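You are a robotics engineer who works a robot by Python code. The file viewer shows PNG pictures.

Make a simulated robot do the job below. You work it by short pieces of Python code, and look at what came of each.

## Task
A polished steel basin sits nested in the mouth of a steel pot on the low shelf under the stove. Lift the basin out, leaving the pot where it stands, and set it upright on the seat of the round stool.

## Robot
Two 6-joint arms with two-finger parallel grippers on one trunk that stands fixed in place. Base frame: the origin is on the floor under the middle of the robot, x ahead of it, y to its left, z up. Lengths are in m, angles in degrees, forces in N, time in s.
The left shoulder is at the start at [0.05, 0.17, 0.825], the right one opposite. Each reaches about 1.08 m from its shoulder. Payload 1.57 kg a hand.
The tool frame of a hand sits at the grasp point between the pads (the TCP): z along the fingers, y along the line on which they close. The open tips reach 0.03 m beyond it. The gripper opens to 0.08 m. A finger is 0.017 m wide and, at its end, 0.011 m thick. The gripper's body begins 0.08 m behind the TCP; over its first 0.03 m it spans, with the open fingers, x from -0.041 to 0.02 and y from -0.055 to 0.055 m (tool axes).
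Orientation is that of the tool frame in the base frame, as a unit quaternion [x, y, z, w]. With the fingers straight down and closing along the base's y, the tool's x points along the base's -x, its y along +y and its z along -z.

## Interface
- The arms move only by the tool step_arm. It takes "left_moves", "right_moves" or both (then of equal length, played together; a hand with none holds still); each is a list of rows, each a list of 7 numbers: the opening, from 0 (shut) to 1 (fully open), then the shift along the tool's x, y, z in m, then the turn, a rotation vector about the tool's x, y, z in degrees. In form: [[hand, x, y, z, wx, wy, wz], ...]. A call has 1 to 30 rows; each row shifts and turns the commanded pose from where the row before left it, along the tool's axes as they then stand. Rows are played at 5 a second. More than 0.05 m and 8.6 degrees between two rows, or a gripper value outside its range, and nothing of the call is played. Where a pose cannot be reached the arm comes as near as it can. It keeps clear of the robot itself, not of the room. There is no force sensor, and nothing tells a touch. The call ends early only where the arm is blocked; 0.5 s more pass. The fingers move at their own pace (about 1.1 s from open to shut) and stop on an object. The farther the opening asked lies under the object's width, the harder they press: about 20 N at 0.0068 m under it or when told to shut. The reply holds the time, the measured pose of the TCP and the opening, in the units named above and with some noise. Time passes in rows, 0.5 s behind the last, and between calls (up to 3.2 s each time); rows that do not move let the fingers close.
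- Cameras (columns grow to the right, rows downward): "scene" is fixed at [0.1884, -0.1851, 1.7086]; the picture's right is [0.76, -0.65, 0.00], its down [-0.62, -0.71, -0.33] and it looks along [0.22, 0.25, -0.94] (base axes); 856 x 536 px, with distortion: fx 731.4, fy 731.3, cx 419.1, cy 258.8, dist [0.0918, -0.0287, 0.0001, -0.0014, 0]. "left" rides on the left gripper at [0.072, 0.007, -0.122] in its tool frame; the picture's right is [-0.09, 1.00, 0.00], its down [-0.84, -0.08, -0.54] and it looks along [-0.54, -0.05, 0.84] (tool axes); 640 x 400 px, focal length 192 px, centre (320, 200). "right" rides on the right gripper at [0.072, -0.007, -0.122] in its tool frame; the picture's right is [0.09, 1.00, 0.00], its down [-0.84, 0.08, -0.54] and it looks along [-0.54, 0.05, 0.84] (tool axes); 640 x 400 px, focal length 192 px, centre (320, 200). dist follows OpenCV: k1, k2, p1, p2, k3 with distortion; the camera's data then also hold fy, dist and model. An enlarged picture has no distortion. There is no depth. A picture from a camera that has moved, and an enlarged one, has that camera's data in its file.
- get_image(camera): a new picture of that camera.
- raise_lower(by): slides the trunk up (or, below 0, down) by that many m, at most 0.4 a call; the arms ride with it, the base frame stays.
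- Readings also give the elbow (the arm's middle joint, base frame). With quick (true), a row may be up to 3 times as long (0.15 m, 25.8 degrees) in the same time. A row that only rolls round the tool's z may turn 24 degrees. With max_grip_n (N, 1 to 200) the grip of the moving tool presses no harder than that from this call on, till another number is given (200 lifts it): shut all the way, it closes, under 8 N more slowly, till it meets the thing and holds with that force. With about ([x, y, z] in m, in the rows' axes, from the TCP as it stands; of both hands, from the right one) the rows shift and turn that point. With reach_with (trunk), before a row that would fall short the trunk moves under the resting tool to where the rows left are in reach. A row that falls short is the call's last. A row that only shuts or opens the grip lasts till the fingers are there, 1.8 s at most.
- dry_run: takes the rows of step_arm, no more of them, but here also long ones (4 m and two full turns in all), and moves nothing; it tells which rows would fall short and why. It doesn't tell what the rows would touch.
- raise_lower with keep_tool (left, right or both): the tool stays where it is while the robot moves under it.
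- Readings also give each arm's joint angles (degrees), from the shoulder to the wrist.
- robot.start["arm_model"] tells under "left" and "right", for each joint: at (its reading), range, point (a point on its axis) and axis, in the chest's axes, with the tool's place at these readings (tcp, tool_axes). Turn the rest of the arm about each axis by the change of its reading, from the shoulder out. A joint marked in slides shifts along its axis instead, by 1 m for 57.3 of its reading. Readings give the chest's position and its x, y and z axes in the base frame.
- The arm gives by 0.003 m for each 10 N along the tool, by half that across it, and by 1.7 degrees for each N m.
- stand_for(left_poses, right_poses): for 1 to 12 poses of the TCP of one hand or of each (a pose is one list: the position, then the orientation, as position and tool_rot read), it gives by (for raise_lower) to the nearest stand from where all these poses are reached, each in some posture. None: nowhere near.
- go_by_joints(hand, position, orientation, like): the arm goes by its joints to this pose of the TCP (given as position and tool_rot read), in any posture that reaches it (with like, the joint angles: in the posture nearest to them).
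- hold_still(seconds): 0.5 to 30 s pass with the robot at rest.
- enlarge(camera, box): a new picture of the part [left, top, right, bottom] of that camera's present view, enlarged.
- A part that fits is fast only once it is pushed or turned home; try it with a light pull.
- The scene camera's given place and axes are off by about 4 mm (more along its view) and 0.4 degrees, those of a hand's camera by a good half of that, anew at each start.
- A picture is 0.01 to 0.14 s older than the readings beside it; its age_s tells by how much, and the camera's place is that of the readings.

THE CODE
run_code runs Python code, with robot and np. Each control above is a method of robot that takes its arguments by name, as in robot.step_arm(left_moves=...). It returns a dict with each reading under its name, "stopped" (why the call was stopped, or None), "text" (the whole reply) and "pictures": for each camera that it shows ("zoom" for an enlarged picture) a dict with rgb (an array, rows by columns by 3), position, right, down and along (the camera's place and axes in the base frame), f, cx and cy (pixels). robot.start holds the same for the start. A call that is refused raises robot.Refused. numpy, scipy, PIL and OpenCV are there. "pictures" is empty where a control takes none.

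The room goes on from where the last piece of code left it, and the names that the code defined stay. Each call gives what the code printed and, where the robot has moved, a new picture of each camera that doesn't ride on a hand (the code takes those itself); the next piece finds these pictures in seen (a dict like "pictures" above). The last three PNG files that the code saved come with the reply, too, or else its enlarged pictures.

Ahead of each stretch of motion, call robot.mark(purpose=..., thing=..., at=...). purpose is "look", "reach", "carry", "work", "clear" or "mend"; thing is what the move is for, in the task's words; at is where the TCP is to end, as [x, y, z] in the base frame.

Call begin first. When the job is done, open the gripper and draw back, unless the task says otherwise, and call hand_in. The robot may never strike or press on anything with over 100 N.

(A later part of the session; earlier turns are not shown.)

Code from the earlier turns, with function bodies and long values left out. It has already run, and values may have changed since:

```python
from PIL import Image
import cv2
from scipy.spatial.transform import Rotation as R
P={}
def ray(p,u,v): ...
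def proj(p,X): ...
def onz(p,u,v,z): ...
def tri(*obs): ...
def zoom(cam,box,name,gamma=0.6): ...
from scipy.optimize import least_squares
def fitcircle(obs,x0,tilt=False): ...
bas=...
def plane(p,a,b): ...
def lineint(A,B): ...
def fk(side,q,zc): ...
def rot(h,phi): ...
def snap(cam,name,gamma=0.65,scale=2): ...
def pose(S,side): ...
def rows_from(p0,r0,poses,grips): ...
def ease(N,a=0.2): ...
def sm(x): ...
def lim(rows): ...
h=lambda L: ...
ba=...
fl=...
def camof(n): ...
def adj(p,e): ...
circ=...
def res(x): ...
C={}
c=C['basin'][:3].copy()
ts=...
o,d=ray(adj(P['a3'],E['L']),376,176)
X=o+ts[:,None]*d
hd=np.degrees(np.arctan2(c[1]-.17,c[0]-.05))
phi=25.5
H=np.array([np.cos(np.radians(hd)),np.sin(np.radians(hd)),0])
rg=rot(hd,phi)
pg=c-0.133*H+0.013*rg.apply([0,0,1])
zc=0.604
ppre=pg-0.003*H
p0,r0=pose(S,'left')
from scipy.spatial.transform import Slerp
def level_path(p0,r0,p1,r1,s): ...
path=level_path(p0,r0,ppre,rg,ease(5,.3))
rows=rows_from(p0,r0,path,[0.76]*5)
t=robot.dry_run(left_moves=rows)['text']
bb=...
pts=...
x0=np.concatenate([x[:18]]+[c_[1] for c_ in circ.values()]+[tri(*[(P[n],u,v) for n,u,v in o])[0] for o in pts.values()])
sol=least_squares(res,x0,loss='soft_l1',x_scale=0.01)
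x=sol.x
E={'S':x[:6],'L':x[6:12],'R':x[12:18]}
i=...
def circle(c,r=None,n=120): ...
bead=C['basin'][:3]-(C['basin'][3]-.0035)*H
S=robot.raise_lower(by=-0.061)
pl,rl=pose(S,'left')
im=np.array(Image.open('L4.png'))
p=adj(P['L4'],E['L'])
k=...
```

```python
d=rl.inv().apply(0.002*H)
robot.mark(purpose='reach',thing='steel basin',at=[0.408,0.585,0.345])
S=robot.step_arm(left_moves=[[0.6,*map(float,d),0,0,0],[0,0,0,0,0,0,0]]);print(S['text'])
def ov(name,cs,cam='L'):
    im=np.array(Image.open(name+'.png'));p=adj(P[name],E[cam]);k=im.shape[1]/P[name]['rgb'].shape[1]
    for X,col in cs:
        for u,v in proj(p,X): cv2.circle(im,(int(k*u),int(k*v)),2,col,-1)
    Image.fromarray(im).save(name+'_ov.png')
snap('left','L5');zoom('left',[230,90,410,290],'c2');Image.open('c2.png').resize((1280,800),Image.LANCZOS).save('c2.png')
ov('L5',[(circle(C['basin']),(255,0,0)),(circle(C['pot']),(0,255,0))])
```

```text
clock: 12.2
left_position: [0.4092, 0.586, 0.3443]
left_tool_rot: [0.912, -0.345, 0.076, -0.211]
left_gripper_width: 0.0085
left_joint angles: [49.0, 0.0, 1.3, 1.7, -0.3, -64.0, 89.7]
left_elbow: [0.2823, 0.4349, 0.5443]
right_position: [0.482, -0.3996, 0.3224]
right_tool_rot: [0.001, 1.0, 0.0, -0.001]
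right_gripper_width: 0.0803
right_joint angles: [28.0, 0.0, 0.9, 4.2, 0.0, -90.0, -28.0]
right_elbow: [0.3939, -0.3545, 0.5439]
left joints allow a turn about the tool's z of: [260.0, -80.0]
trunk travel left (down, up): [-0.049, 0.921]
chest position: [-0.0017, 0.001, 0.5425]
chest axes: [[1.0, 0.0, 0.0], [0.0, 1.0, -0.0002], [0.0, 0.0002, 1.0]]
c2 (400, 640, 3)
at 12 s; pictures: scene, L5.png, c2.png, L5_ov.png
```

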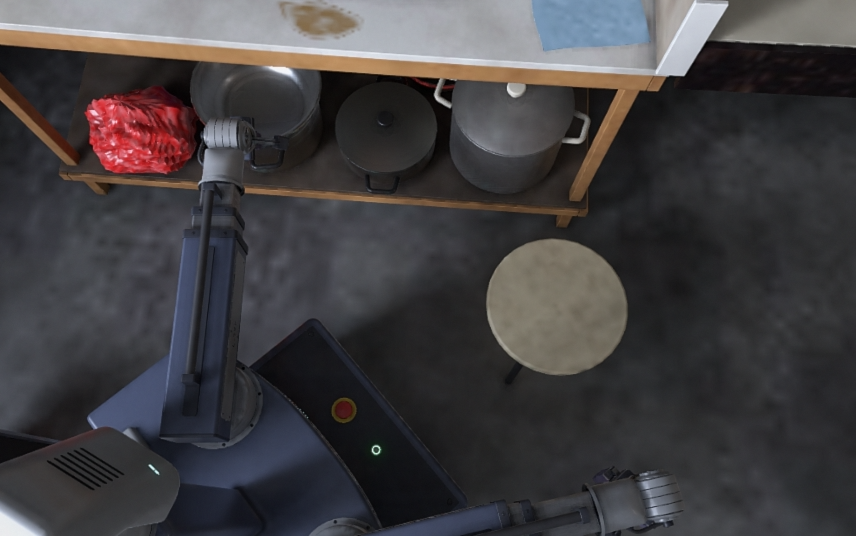

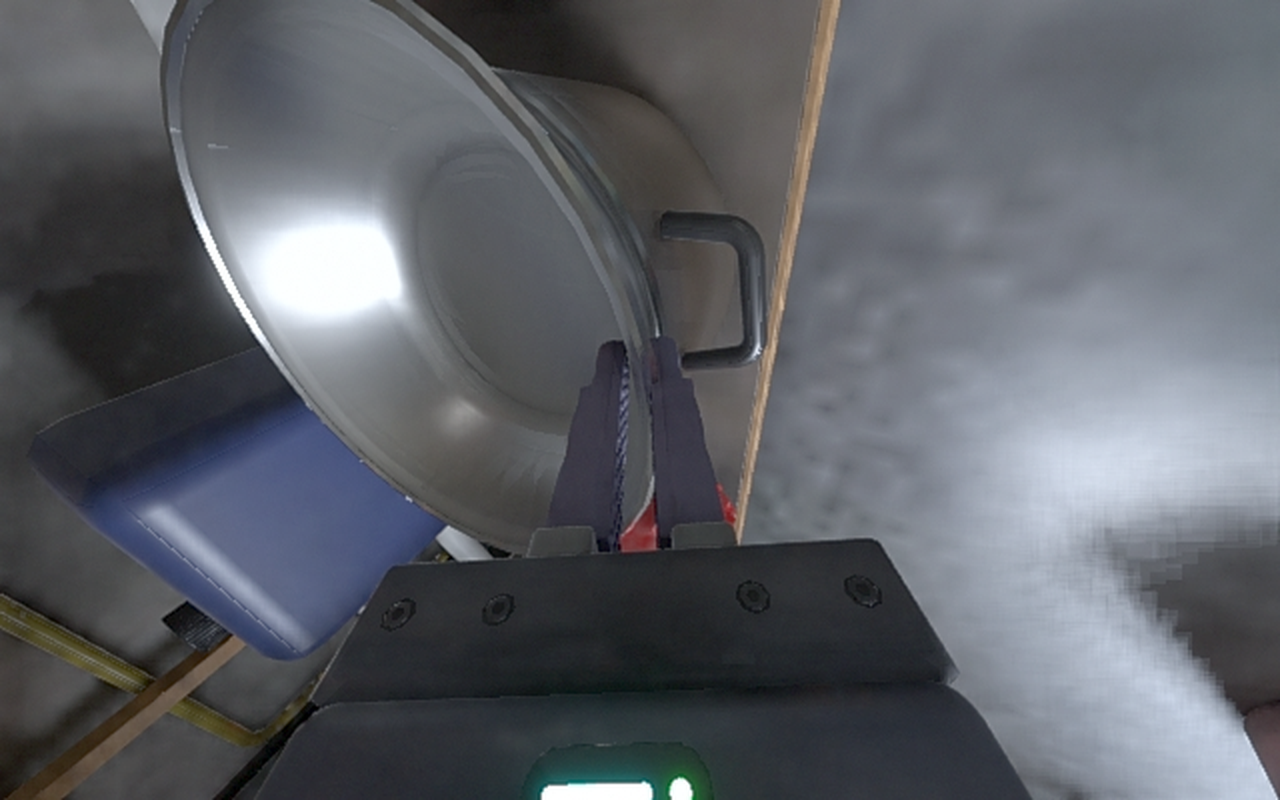

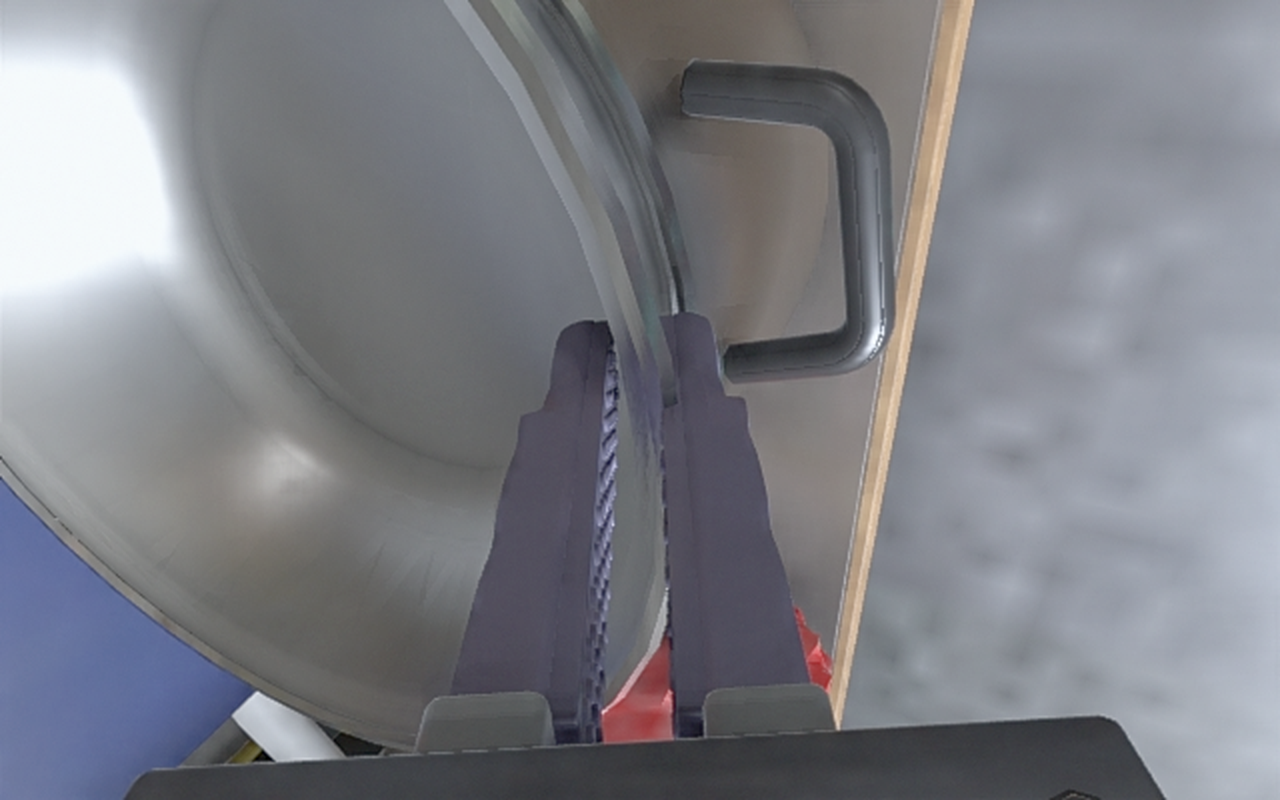

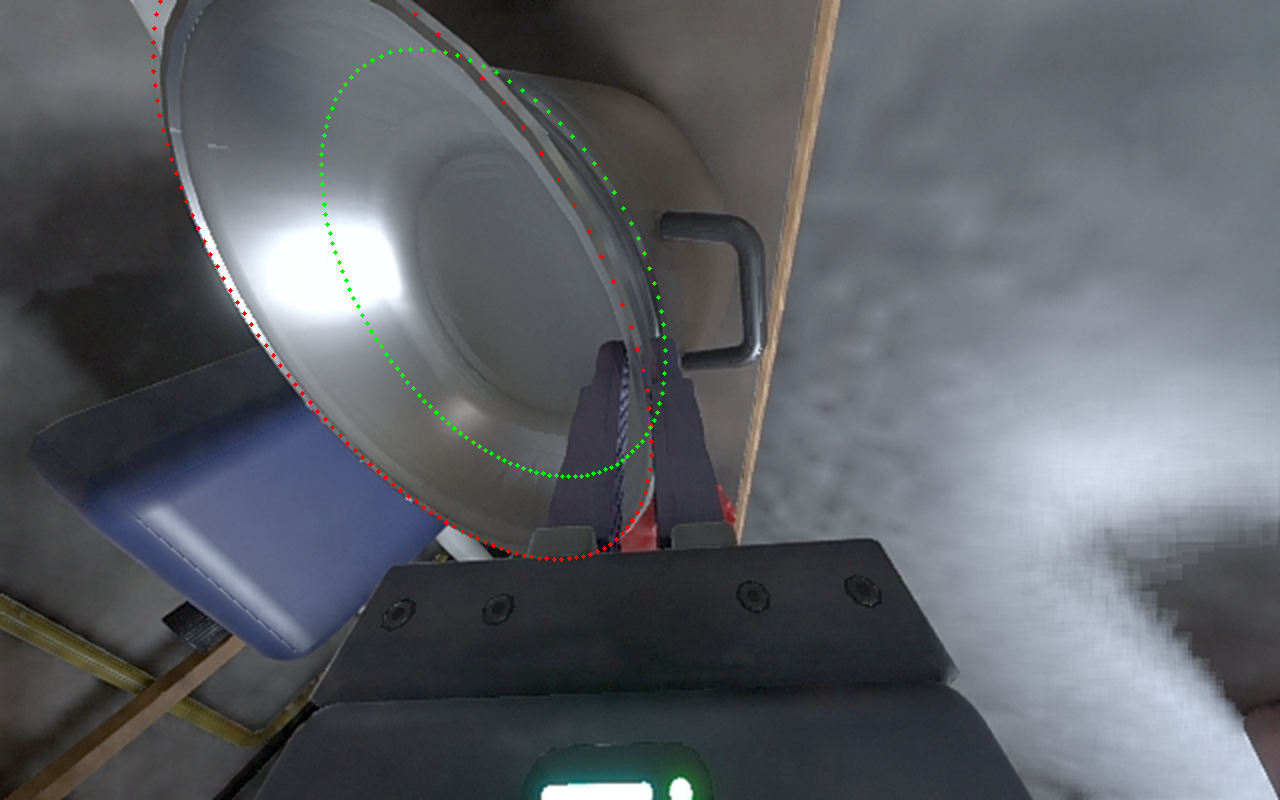

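```python
hose=[(635,85),(560,112),(512,145),(497,185),(520,250),(548,310),(585,340)]
im=(255*(P['right']['rgb']/255.)**.6).astype(np.uint8);im=np.array(Image.fromarray(im).resize((1280,800),Image.LANCZOS))
im=np.pad(im,((0,0),(0,150),(0,0)))
for q in hose:
    o,d=ray(P['l4'],*q);out=[]
    for z,col in [(0.55,(0,255,0)),(0.5,(0,255,255)),(0.47,(255,255,0)),(0.44,(255,0,255)),(0.41,(255,0,0))]:
        X=onz(P['l4'],*q,z);u,v=proj(P['right'],X)[0];cv2.circle(im,(int(2*u),int(2*v)),4,col,-1);out.append(X.round(2).tolist())
    print(q,out)
# thickness
for a,b in [((473,180),(523,180)),((545,102),(560,137)),((500,265),(548,250))]:
    d1=ray(P['l4'],*a)[1];d2=ray(P['l4'],*b)[1];print('angle',np.arccos(d1@d2))
Image.fromarray(im[100:600,930:]).resize((1000,1000),Image.LANCZOS).save('hose.png')
```

```text
(635, 85) [[0.63, 0.44, 0.55], [0.65, 0.52, 0.5], [0.66, 0.57, 0.47], [0.67, 0.61, 0.44], [0.68, 0.66, 0.41]]
(560, 112) [[0.64, 0.42, 0.55], [0.66, 0.49, 0.5], [0.67, 0.53, 0.47], [0.68, 0.58, 0.44], [0.69, 0.62, 0.41]]
(512, 145) [[0.65, 0.41, 0.55], [0.67, 0.48, 0.5], [0.69, 0.52, 0.47], [0.7, 0.56, 0.44], [0.71, 0.6, 0.41]]
(497, 185) [[0.67, 0.42, 0.55], [0.7, 0.49, 0.5], [0.71, 0.53, 0.47], [0.73, 0.57, 0.44], [0.74, 0.61, 0.41]]
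(520, 250) [[0.71, 0.45, 0.55], [0.74, 0.53, 0.5], [0.77, 0.57, 0.47], [0.79, 0.62, 0.44], [0.81, 0.66, 0.41]]
(548, 310) [[0.75, 0.49, 0.55], [0.79, 0.57, 0.5], [0.82, 0.63, 0.47], [0.85, 0.68, 0.44], [0.88, 0.73, 0.41]]
(585, 340) [[0.77, 0.52, 0.55], [0.83, 0.62, 0.5], [0.86, 0.68, 0.47], [0.89, 0.74, 0.44], [0.92, 0.8, 0.41]]
angle 0.04244961126578949
angle 0.048916714700120344
angle 0.04306650479982847
at 12 s; pictures: hose.png
```

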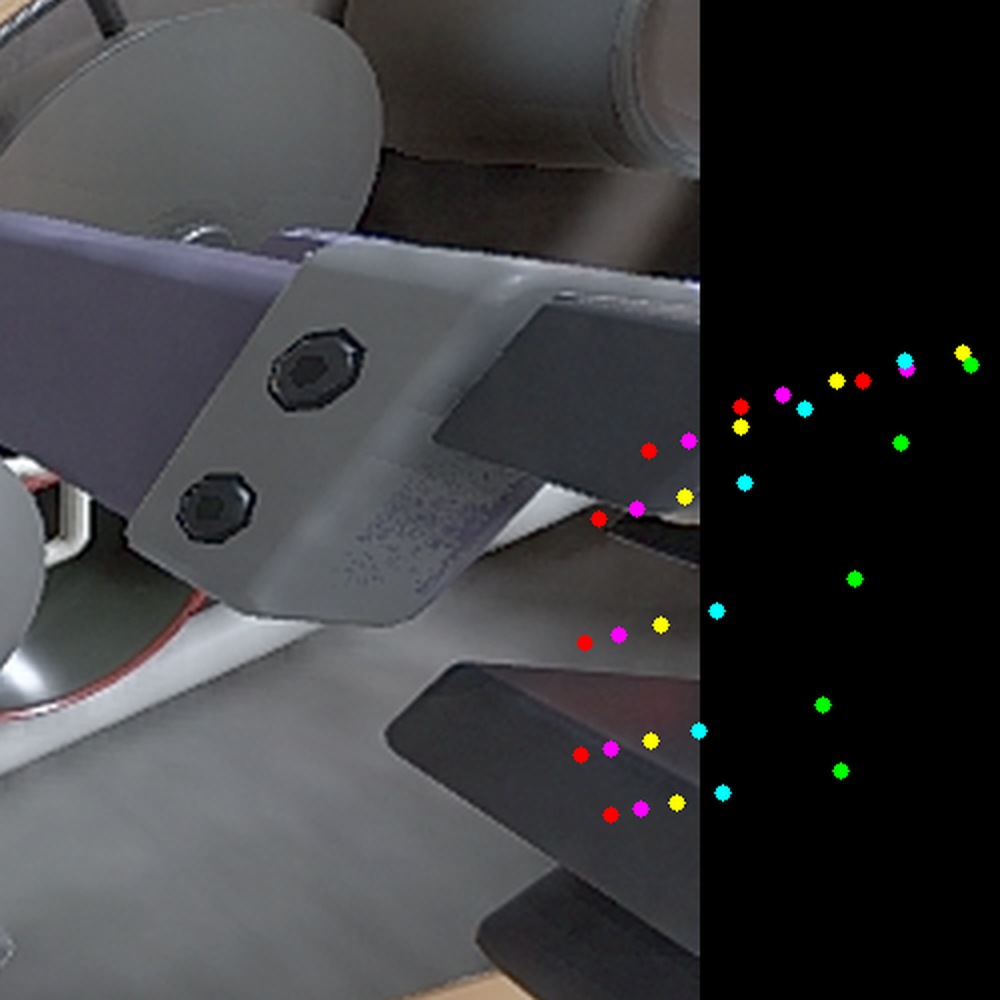

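```python
robot.mark(purpose='carry',thing='steel basin',at=[0.409,0.586,0.415])
S=robot.raise_lower(by=0.07);print(S['text'])
snap('left','L6');zoom('left',[60,0,400,290],'d1');Image.open('d1.png').resize((1280,800),Image.LANCZOS).save('d1.png')
cb=C['basin']+[0,0,.07,0]
ov('L6',[(circle(cb),(255,0,0)),(circle(C['pot']),(0,255,0))])
```

```text
clock: 13.4
left_position: [0.4081, 0.5835, 0.4152]
left_tool_rot: [0.915, -0.338, 0.077, -0.207]
left_gripper_width: 0.0066
left_joint angles: [49.0, 0.0, 1.3, 1.7, -0.2, -64.5, 90.3]
left_elbow: [0.2795, 0.4359, 0.6143]
right_position: [0.4827, -0.3996, 0.3939]
right_tool_rot: [0.001, 1.0, 0.0, -0.001]
right_gripper_width: 0.0803
right_joint angles: [28.0, 0.0, 0.9, 4.2, 0.0, -90.0, -28.0]
right_elbow: [0.3932, -0.3516, 0.6157]
trunk travel left (down, up): [-0.119, 0.851]
chest position: [0.0005, 0.0004, 0.6143]
chest axes: [[1.0, 0.0001, 0.0], [-0.0001, 1.0, -0.0003], [0.0, 0.0003, 1.0]]
d1 (400, 640, 3)
at 13 s; pictures: scene, L6.png, d1.png, L6_ov.png
```

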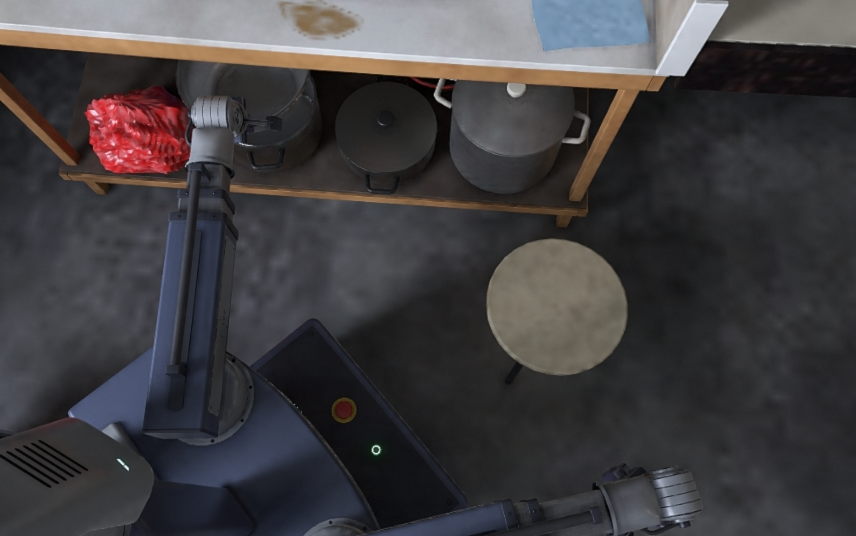

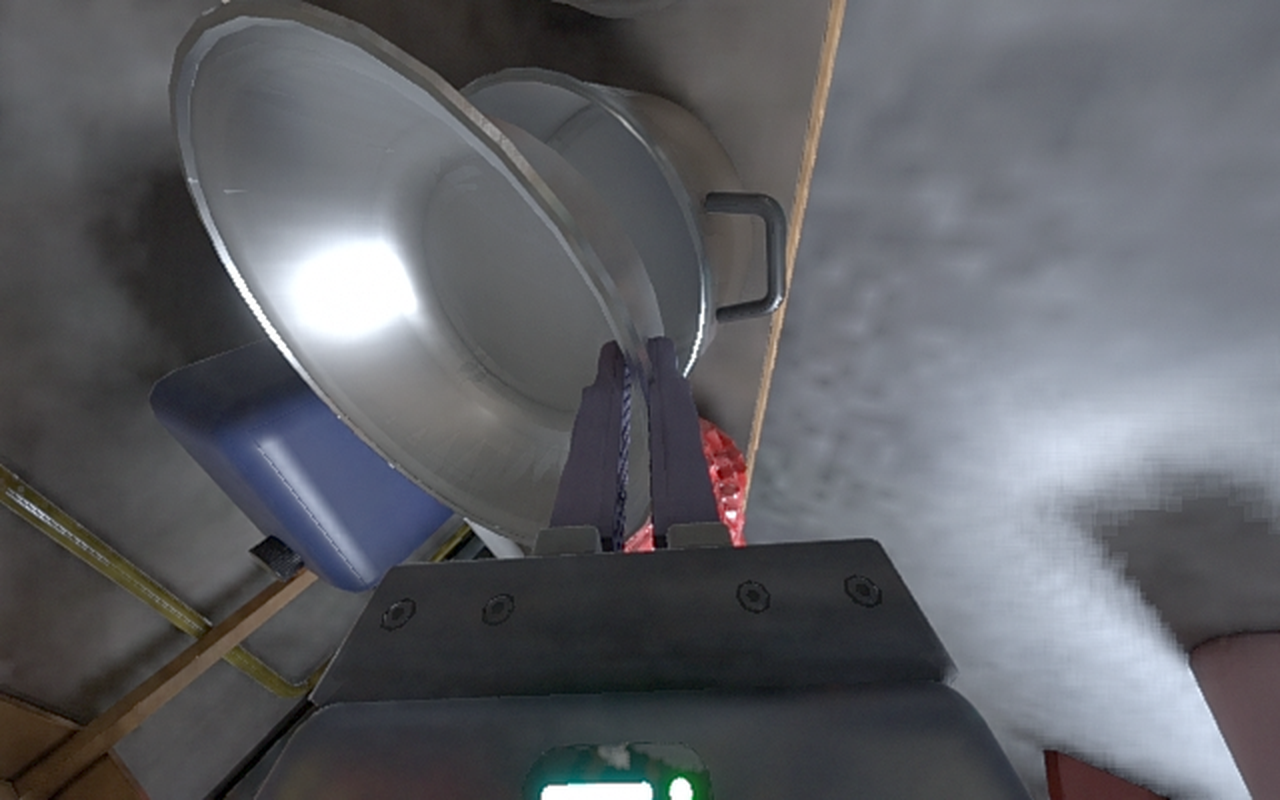

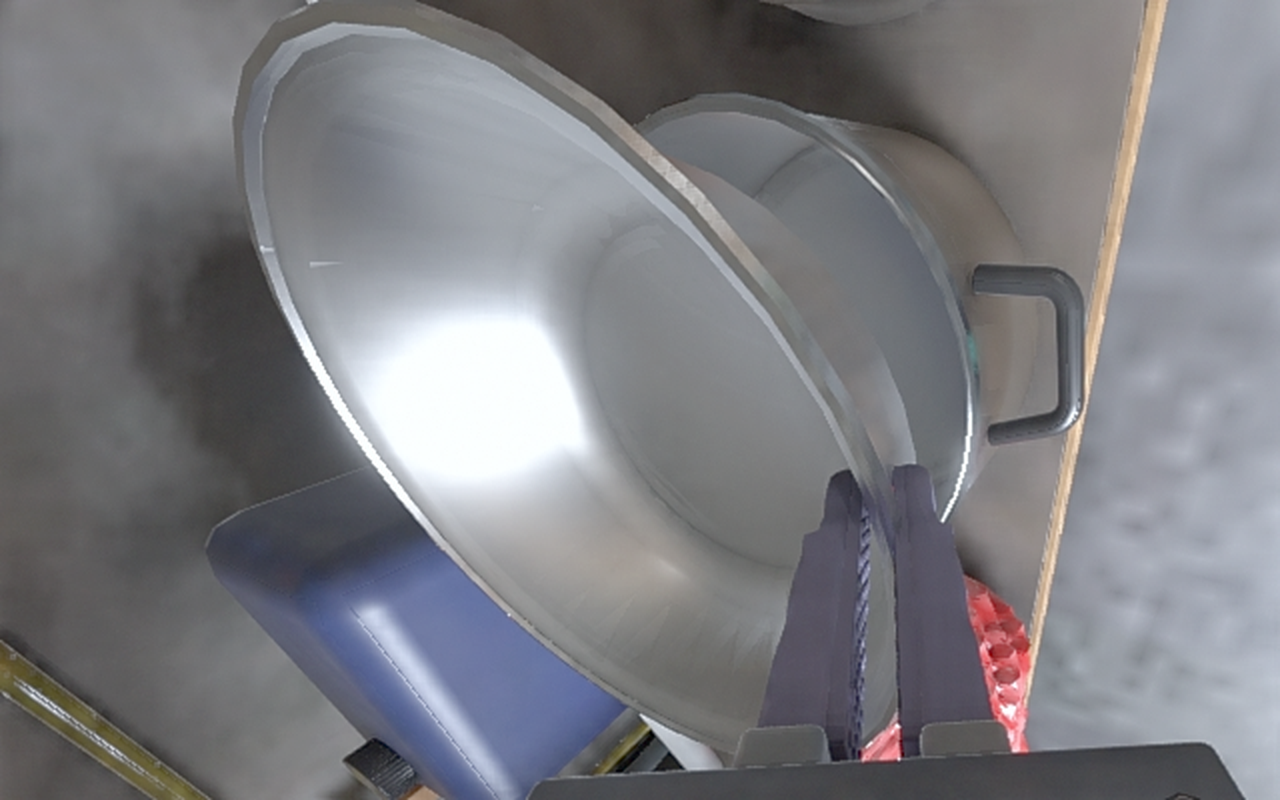

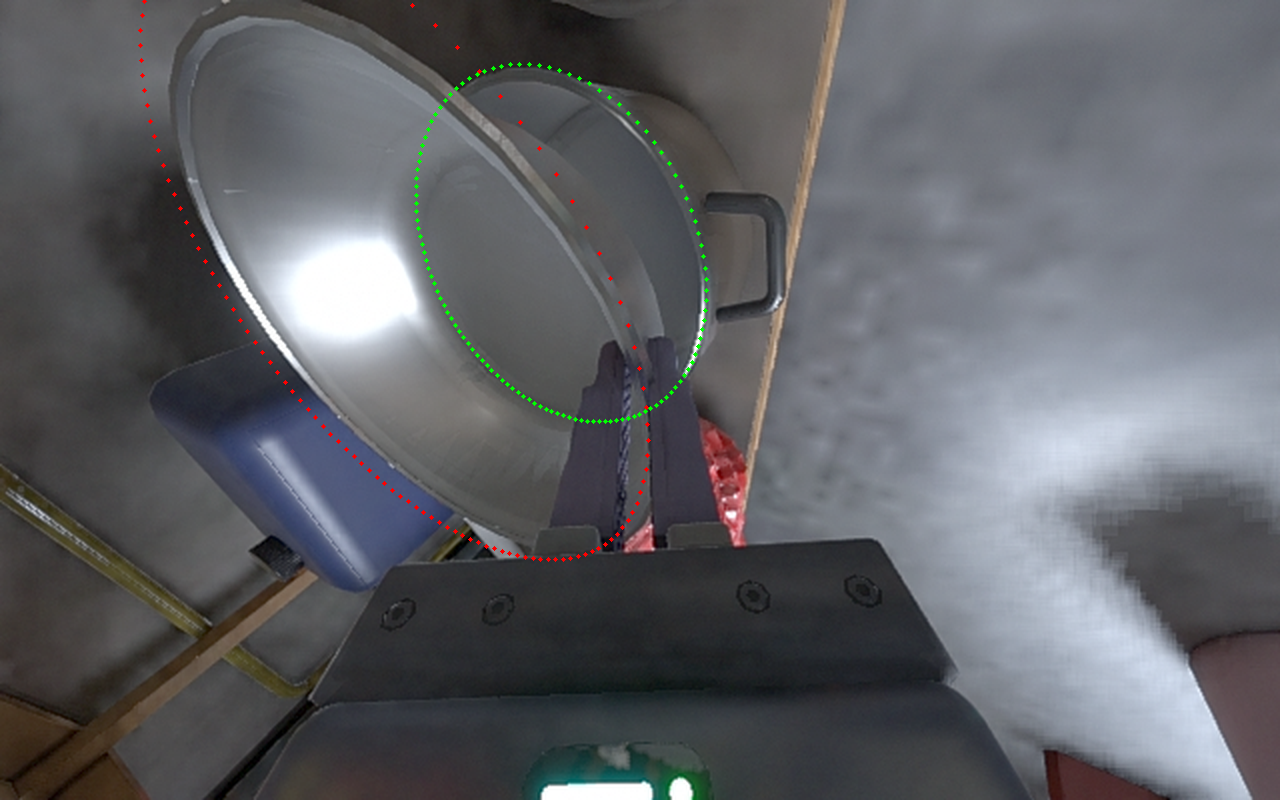

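```python
def fitrim(obs,c0,r=0.137):
    def res(x):
        n=R.from_rotvec([x[3],x[4],0]).apply([0,0,1]);out=[]
        for nm,pp in obs:
            p=adj(P[nm],E[camof(nm)])
            for u,v in pp:
                o,d=ray(p,u,v);X=o+d*((x[:3]-o)@n)/(d@n);dd=X-x[:3];Y=x[:3]+dd/np.linalg.norm(dd)*r
                m=np.cross(np.cross(n,dd),d);m/=np.linalg.norm(m);out.append((Y-o)@m/np.linalg.norm(Y-o)*0.2)
        return np.array(out)
    s=least_squares(res,[*c0,0,0]);n=R.from_rotvec([s.x[3],s.x[4],0]).apply([0,0,1])
    return s.x[:3],n,np.sqrt(np.mean(s.fun**2))
print('check',fitrim([bb],C['basin'][:3]),fitrim([ba],C['basin'][:3]))
d1=('d1',h([(280,20),(243,67),(233,120),(240,185),(255,255),(285,330),(330,410),(390,487),(450,555),(510,616),(580,672),(640,712),(735,755),(420,5),(510,42),(605,103),(690,180),(760,263),(820,352),(860,425),(885,725)]))
cB,nB,e=fitrim([d1],cb[:3]);print(cB,nB,e,'tilt',np.degrees(np.arccos(nB[2])),'fwd',np.degrees(nB@H))
pl,rl=pose(S,'left');cT=rl.inv().apply(cB-pl);nT=rl.inv().apply(nB);print(cT,nT)
def basin_pts(c,n):
    Rb=R.align_vectors([n],[[0,0,1]])[0]
    return np.concatenate([c+Rb.apply(circle([0,0,z,r],n=60)) for z,r in [(0,.137),(-.056,.1116),(-.08,.10),(-.09,.086)]])
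B=basin_pts(cB,nB);print('lowest',B[:,2].min(),'highest',B[:,2].max())
ov('L6',[(B,(255,0,0))])
```

```text
check (array([0.49141837, 0.68445587, 0.35746717]), array([-0.00345083, -0.00629932,  0.9999742 ]), np.float64(0.00022719307098281887)) (array([0.49163687, 0.68245509, 0.35768758]), array([ 0.00241678, -0.00417157,  0.99998838]), np.float64(0.00033115990849787896))
[0.48015372 0.69035167 0.4196557 ] [-0.05370144  0.04297341  0.99763192] 0.00046866330325277816 tilt 3.943863441420531 fwd -0.14520411555302576
[-0.01473656 -0.11746872  0.0511156 ] [-0.06776604 -0.42771383 -0.90137043]
lowest 0.32395471819232435 highest 0.4290723566674698
at 13 s; pictures: L6_ov.png
```

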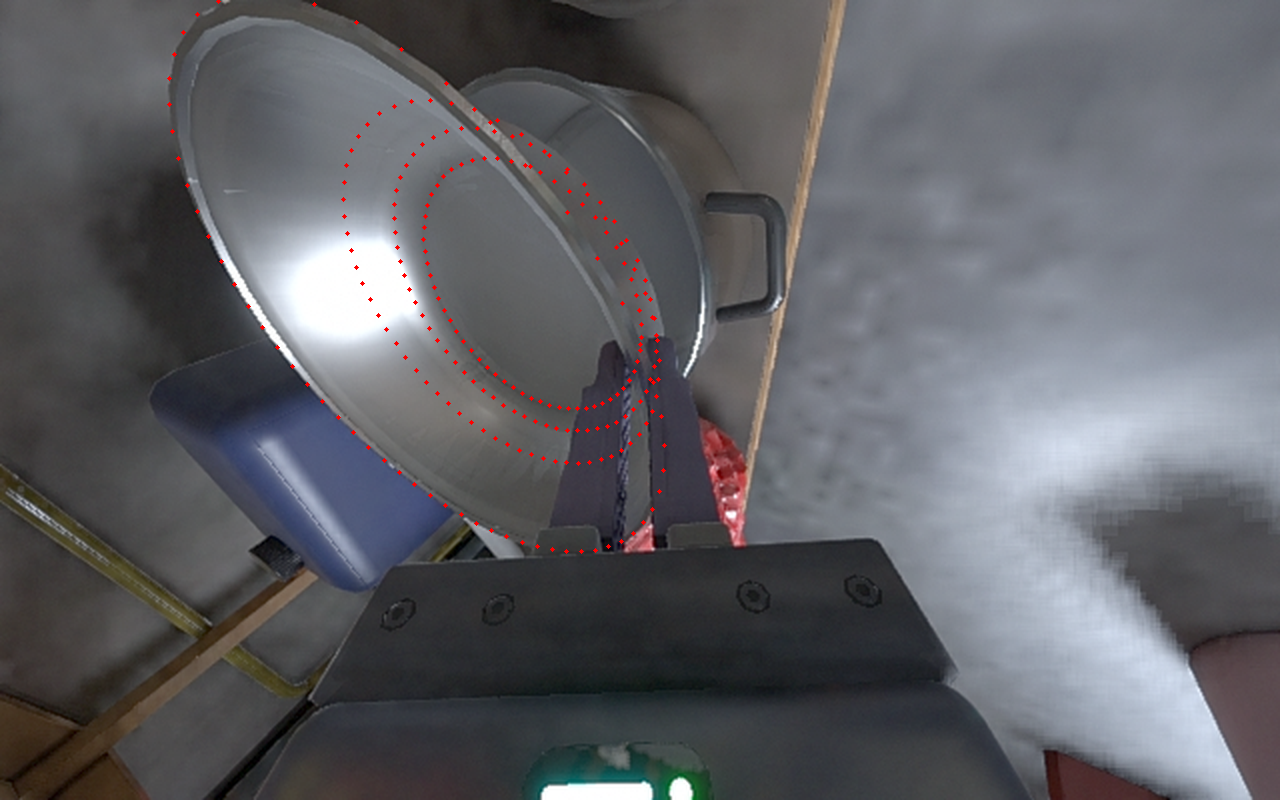

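```python
zoom('scene',[165,45,335,175],'s6',0.5);zoom('left',[270,150,380,285],'d2')
Image.open('d2.png').resize((1280,800),Image.LANCZOS).save('d2.png')
ov('s6',[(B[:60],(255,0,0)),(circle(C['pot']),(0,255,0))],'S')
```

```text
s6 (537, 856, 3)
d2 (400, 640, 3)
at 13 s; pictures: s6.png, d2.png, s6_ov.png
```

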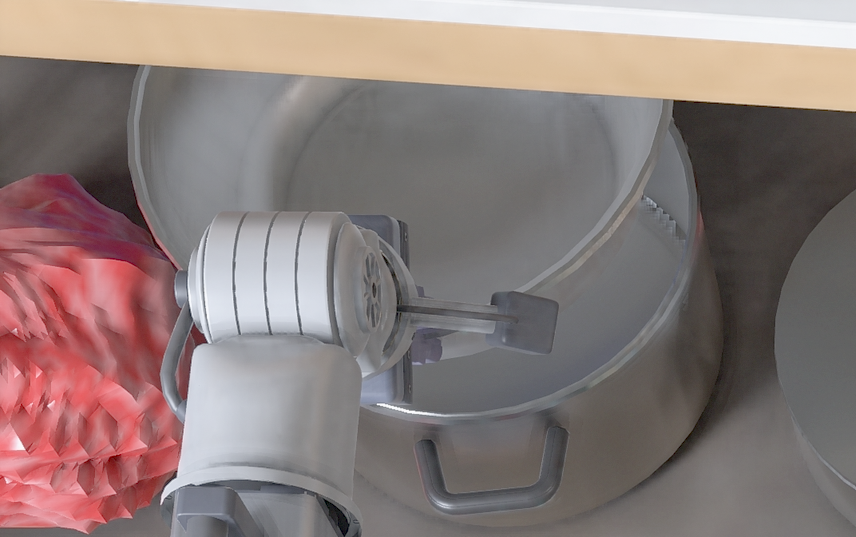

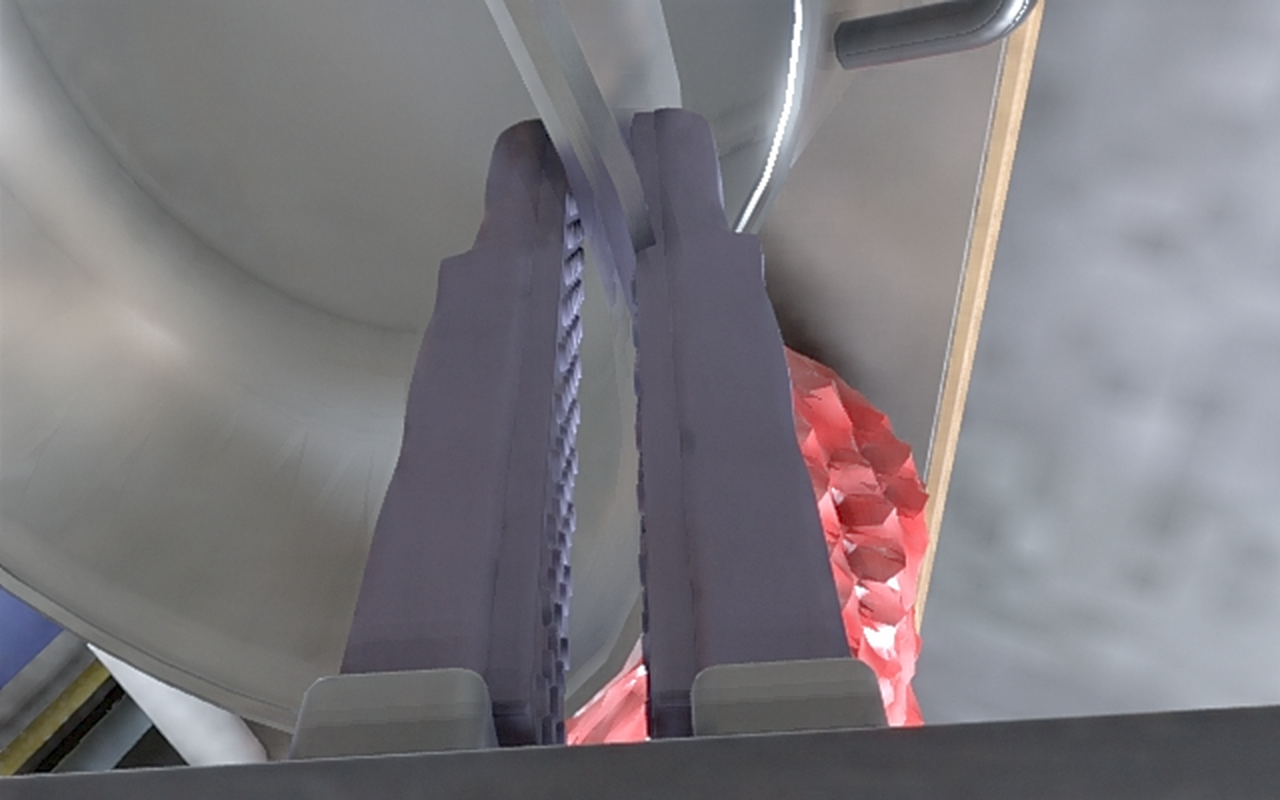

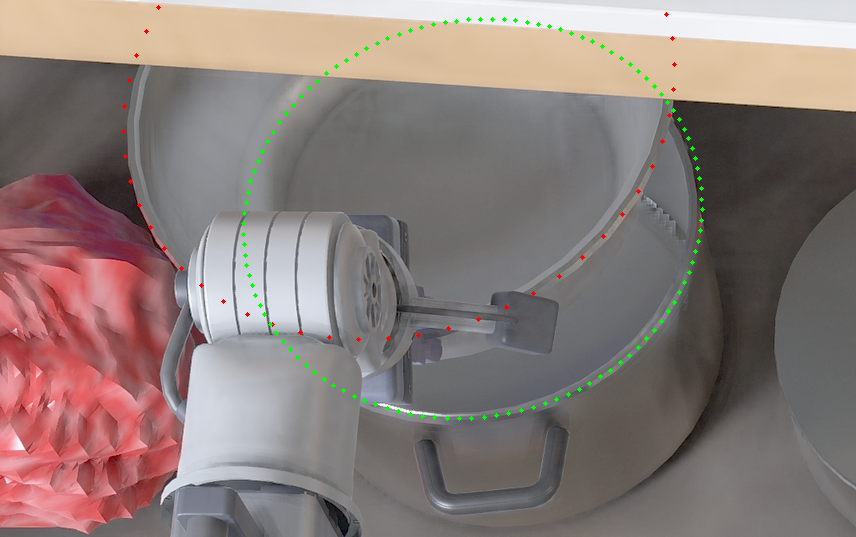

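```python
print('dark knob',tri((adj(P['scene'],E['S']),385,118),(adj(P['left'],E['L']),464,113),(adj(P['L1'],E['L']),588,142)))
snap('scene','sN',0.6,1)
big2=[('sN',[(452,112),(460,135),(480,151),(505,157),(535,152),(560,137),(573,115)]),('L1',h([(745,541),(800,521),(900,502),(960,504),(1010,520),(1050,548),(1066,590),(1050,630),(1010,665)])),('R1',h([(890,504),(950,480),(1020,465),(1100,460)]))]
print('big lid',fitcircle(big2,[0.85,0.28,0.38,0.12]))
print('big handle',tri((P['sN'],437,96),(P['L1'],541,243)),tri((P['sN'],448,105),(P['L1'],502,248)))
# pose of the tool with the basin level, as a function of wrist place and basin heading
Lw=0.2198
w0=pl-Lw*rl.apply([0,0,1]);sh=np.array([.05,.17])
Rlev=R.align_vectors([[0,0,1]],[nB])[0]*rl
v=Rlev.apply(cT+[0,0,Lw]);psi0=np.degrees(np.arctan2(v[1],v[0]));D=np.hypot(*v[:2]);print('psi0',psi0,'D',D,'rim z',w0[2]+v[2],w0)
a0=np.degrees(np.arctan2(*(w0[:2]-sh)[::-1]));r0=np.linalg.norm(w0[:2]-sh);print(a0,r0)
goal=C['stool'][:2]
def carry(th1,N=30,rmin=0.406):
    G=goal-sh;g=np.linalg.norm(G);c_=np.cos(np.radians(th1));r1=-D*c_+np.sqrt(g*g-D*D*(1-c_*c_))
    a1=np.degrees(np.arctan2(G[1],G[0])-np.arctan2(D*np.sin(np.radians(th1)),r1+D*c_))
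    out=[];th0=psi0-a0
    for k in range(1,N+1):
        u=k/N
        a=a0+(a1-a0)*sm((u-.12)/.88);th=th0+(th1-th0)*sm((u-.02)/.70)
        r=r0+(rmin-r0)*sm(u/.28)+(r1-rmin)*sm((u-.58)/.42)
        lev=sm(u/.2)
        Rt=R.from_euler('z',a+th-psi0,degrees=True)*R.from_rotvec((Rlev*rl.inv()).as_rotvec()*lev)*rl
        w=np.array([*(sh+r*np.array([np.cos(np.radians(a)),np.sin(np.radians(a))])),w0[2]])
        out.append((w+Lw*Rt.apply([0,0,1]),Rt))
    return out
for th1 in [-60,-70,-80]:
    path=carry(th1);cs=np.array([p+r.apply(cT) for p,r in path])
    print(th1,'big pot gap',(np.linalg.norm(cs[:,:2]-[.862,.29],axis=1).min()-.137-.128).round(3),'handle gap',(np.linalg.norm(cs[:,:2]-[.775,.425],axis=1).min()-.137).round(3),'lowest',min(basin_pts(p+r.apply(cT),r.apply(nT))[:,2].min() for p,r in path).round(3),lim(rows_from(pl,rl,path,[0]*30)))
path=carry(-70);print(np.array([p+r.apply(cT) for p,r in path]).round(3)[1::2])
ov('sN',[(np.concatenate([basin_pts(p+r.apply(cT),r.apply(nT))[:60] for p,r in path[2::3]]),(255,255,0))],'S')
```

```text
dark knob (array([0.66966481, 0.47902634, 0.2819014 ]), [0.0018, 0.0023, 0.0006])
big lid (array([0.8638, 0.2988, 0.3704, 0.1277]), np.float64(0.0059))
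big handle (array([0.77499745, 0.4330072 , 0.33437786]), [0.0005, 0.0005]) (array([0.78474013, 0.40097589, 0.32721882]), [0.0052, 0.0052])
psi0 56.58318048483652 D 0.22400939334232847 rim z 0.42060880852905524 [0.34638617 0.51169633 0.61356249]
49.06174803117526 0.4523285782954408
-60 big pot gap -0.027 handle gap 0.03 lowest 0.324 (np.float64(0.0309), np.float64(7.44))
-70 big pot gap -0.015 handle gap 0.039 lowest 0.324 (np.float64(0.0306), np.float64(8.07))
-80 big pot gap -0.006 handle gap 0.043 lowest 0.324 (np.float64(0.0305), np.float64(8.72))
[[ 0.476  0.685  0.42 ]
 [ 0.476  0.667  0.42 ]
 [ 0.493  0.63   0.421]
 [ 0.529  0.573  0.421]
 [ 0.57   0.501  0.421]
 [ 0.6    0.414  0.421]
 [ 0.613  0.32   0.421]
 [ 0.609  0.23   0.421]
 [ 0.594  0.15   0.421]
 [ 0.587  0.088  0.421]
 [ 0.599  0.04   0.421]
 [ 0.617 -0.001  0.421]
 [ 0.636 -0.036  0.421]
 [ 0.649 -0.061  0.421]
 [ 0.655 -0.07   0.421]]
at 13 s; pictures: sN.png, sN_ov.png
```

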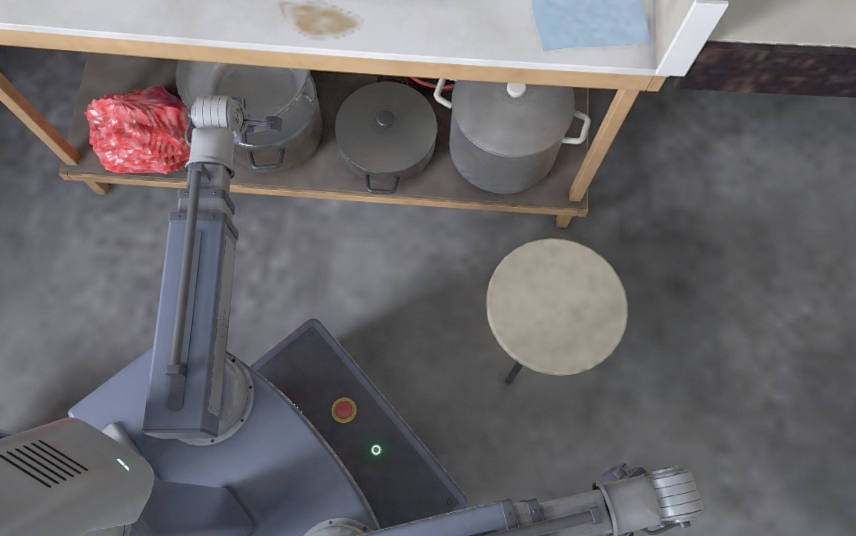

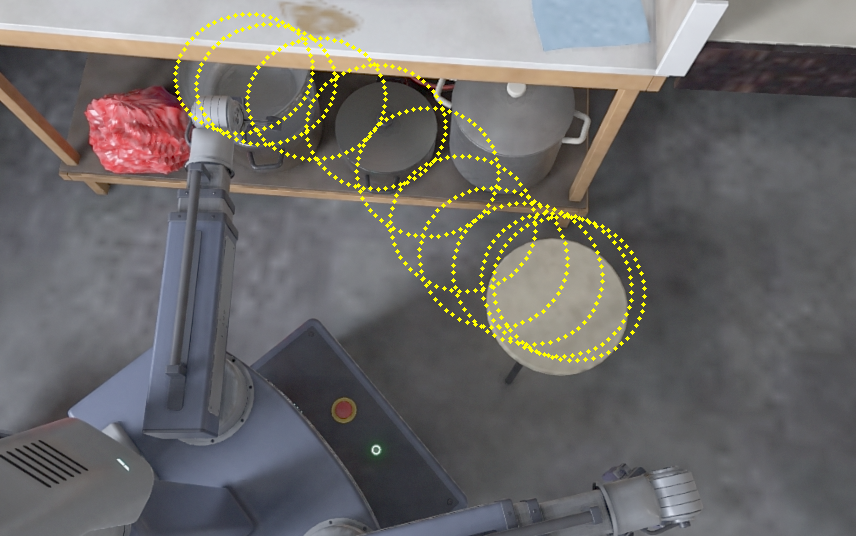

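```python
def carry(th1,N=30,rmin=0.406,ua=.25,ur=.62):
    G=goal-sh;g=np.linalg.norm(G);c_=np.cos(np.radians(th1));r1=-D*c_+np.sqrt(g*g-D*D*(1-c_*c_))
    a1=np.degrees(np.arctan2(G[1],G[0])-np.arctan2(D*np.sin(np.radians(th1)),r1+D*c_))
    out=[];s=ease(N,.3)
    for k in range(1,N+1):
        u=k/N
        a=a0+(a1-a0)*sm((u-ua)/(1-ua));psi=psi0+(a1+th1-psi0)*s[k-1]
        r=r0+(rmin-r0)*sm(u/.28)+(r1-rmin)*sm((u-ur)/(1-ur))
        Rt=R.from_euler('z',psi-psi0,degrees=True)*R.from_rotvec((Rlev*rl.inv()).as_rotvec()*sm(u/.2))*rl
        w=np.array([*(sh+r*np.array([np.cos(np.radians(a)),np.sin(np.radians(a))])),w0[2]])
        out.append((w+Lw*Rt.apply([0,0,1]),Rt))
    return out
for th1 in [-60,-70,-80]:
  for ua in [.25,.33,.4]:
    path=carry(th1,ua=ua);cs=np.array([p+r.apply(cT) for p,r in path])
    print(th1,ua,'big pot gap',(np.linalg.norm(cs[:,:2]-[.862,.295],axis=1).min()-.137-.128).round(3),'handle gap',(np.linalg.norm(cs[:,:2]-[.775,.425],axis=1).min()-.137).round(3),lim(rows_from(pl,rl,path,[0]*30)),'acc',(np.linalg.norm(np.diff(cs,2,axis=0),axis=1).max()*25).round(2))
path=carry(-75,ua=.36);print(np.array([p+r.apply(cT) for p,r in path]).round(3)[1::2])
rows=rows_from(pl,rl,path,[0]*30);print(lim(rows),robot.dry_run(left_moves=rows)['text'],path[-1][0])
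ov('sN',[(np.concatenate([basin_pts(p+r.apply(cT),r.apply(nT))[:60] for p,r in path[2::3]]),(255,255,0))],'S')
```

```text
-60 0.25 big pot gap -0.027 handle gap 0.037 (np.float64(0.0325), np.float64(5.76)) acc 0.16
-60 0.33 big pot gap -0.013 handle gap 0.05 (np.float64(0.0344), np.float64(5.76)) acc 0.19
-60 0.4 big pot gap -0.001 handle gap 0.065 (np.float64(0.0372), np.float64(5.76)) acc 0.23
-70 0.25 big pot gap -0.017 handle gap 0.043 (np.float64(0.0317), np.float64(6.16)) acc 0.17
-70 0.33 big pot gap -0.002 handle gap 0.059 (np.float64(0.0334), np.float64(6.16)) acc 0.19
-70 0.4 big pot gap 0.014 handle gap 0.075 (np.float64(0.0363), np.float64(6.16)) acc 0.23
-80 0.25 big pot gap -0.007 handle gap 0.05 (np.float64(0.0312), np.float64(6.59)) acc 0.17
-80 0.33 big pot gap 0.011 handle gap 0.066 (np.float64(0.0325), np.float64(6.59)) acc 0.2
-80 0.4 big pot gap 0.029 handle gap 0.084 (np.float64(0.0365), np.float64(6.59)) acc 0.23
[[ 0.478  0.684  0.42 ]
 [ 0.476  0.667  0.42 ]
 [ 0.484  0.639  0.421]
 [ 0.502  0.602  0.421]
 [ 0.524  0.559  0.421]
 [ 0.54   0.508  0.421]
 [ 0.559  0.443  0.421]
 [ 0.576  0.366  0.421]
 [ 0.586  0.28   0.421]
 [ 0.59   0.194  0.421]
 [ 0.599  0.116  0.421]
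 [ 0.615  0.048  0.421]
 [ 0.633 -0.011  0.421]
 [ 0.649 -0.054  0.421]
 [ 0.655 -0.07   0.421]]
(np.float64(0.0339), np.float64(6.37)) every row is in reach [0.62809047 0.05589451 0.41544127]
at 13 s; pictures: scene, sN_ov.png
```

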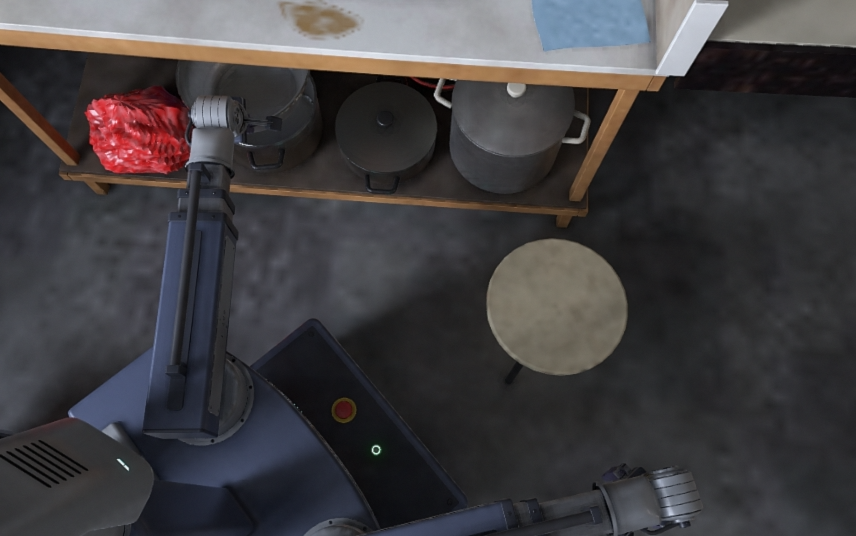

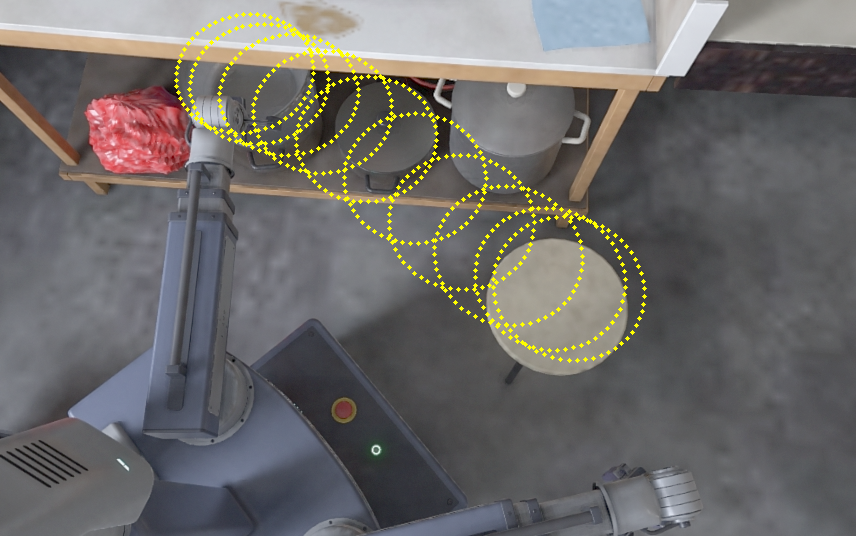

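```python
def carry(th1,N=30,rmin=0.406,ua=.25,ur=.62,M=24):
    G=goal-sh;g=np.linalg.norm(G);c_=np.cos(np.radians(th1));r1=-D*c_+np.sqrt(g*g-D*D*(1-c_*c_))
    a1=np.degrees(np.arctan2(G[1],G[0])-np.arctan2(D*np.sin(np.radians(th1)),r1+D*c_))
    out=[];s=np.concatenate([ease(M,.3),np.ones(N-M)])
    for k in range(1,N+1):
        u=k/N
        a=a0+(a1-a0)*sm((u-ua)/(1-ua));psi=psi0+(a1+th1-psi0)*s[k-1]
        r=r0+(rmin-r0)*sm(u/.28)+(r1-rmin)*sm((u-ur)/(1-ur))
        Rt=R.from_euler('z',psi-psi0,degrees=True)*R.from_rotvec((Rlev*rl.inv()).as_rotvec()*sm(u/.2))*rl
        w=np.array([*(sh+r*np.array([np.cos(np.radians(a)),np.sin(np.radians(a))])),w0[2]])
        out.append((w+Lw*Rt.apply([0,0,1]),Rt))
    return out
for th1,M in [(-65,23),(-70,24),(-75,25)]:
  for ua,ur in [(.3,.62),(.33,.66),(.36,.66)]:
    path=carry(th1,ua=ua,ur=ur,M=M);cs=np.array([p+r.apply(cT) for p,r in path])
    print(th1,M,ua,ur,'big pot gap',(np.linalg.norm(cs[:,:2]-[.862,.295],axis=1).min()-.137-.128).round(3),lim(rows_from(pl,rl,path,[0]*30)),'acc',(np.linalg.norm(np.diff(cs,2,axis=0),axis=1).max()*25).round(2))
path=carry(-70,ua=.34,ur=.66,M=24);print(np.array([p+r.apply(cT) for p,r in path]).round(3)[1::2])
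rows=rows_from(pl,rl,path,[0]*30);print(lim(rows),robot.dry_run(left_moves=rows)['text'],path[-1][0])
ov('sN',[(np.concatenate([basin_pts(p+r.apply(cT),r.apply(nT))[:60] for p,r in path[2::3]]),(255,255,0))],'S')
```

```text
-65 23 0.3 0.62 big pot gap 0.042 (np.float64(0.0295), np.float64(7.77)) acc 0.18
-65 23 0.33 0.66 big pot gap 0.052 (np.float64(0.0309), np.float64(7.77)) acc 0.21
-65 23 0.36 0.66 big pot gap 0.062 (np.float64(0.0325), np.float64(7.77)) acc 0.22
-70 24 0.3 0.62 big pot gap 0.039 (np.float64(0.0302), np.float64(7.7)) acc 0.19
-70 24 0.33 0.66 big pot gap 0.049 (np.float64(0.0316), np.float64(7.7)) acc 0.22
-70 24 0.36 0.66 big pot gap 0.059 (np.float64(0.0331), np.float64(7.7)) acc 0.23
-75 25 0.3 0.62 big pot gap 0.037 (np.float64(0.0306), np.float64(7.63)) acc 0.21
-75 25 0.33 0.66 big pot gap 0.046 (np.float64(0.0328), np.float64(7.63)) acc 0.24
-75 25 0.36 0.66 big pot gap 0.056 (np.float64(0.0342), np.float64(7.63)) acc 0.25
[[ 0.48   0.682  0.42 ]
 [ 0.484  0.659  0.42 ]
 [ 0.5    0.62   0.421]
 [ 0.523  0.563  0.421]
 [ 0.538  0.505  0.421]
 [ 0.544  0.439  0.421]
 [ 0.547  0.363  0.421]
 [ 0.543  0.281  0.421]
 [ 0.53   0.201  0.421]
 [ 0.52   0.13   0.421]
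 [ 0.53   0.073  0.421]
 [ 0.566  0.024  0.421]
 [ 0.61  -0.021  0.421]
 [ 0.642 -0.056  0.421]
 [ 0.655 -0.07   0.421]]
(np.float64(0.0321), np.float64(7.7)) every row is in reach [0.61838908 0.05342684 0.41544127]
at 13 s; pictures: scene, sN_ov.png
```

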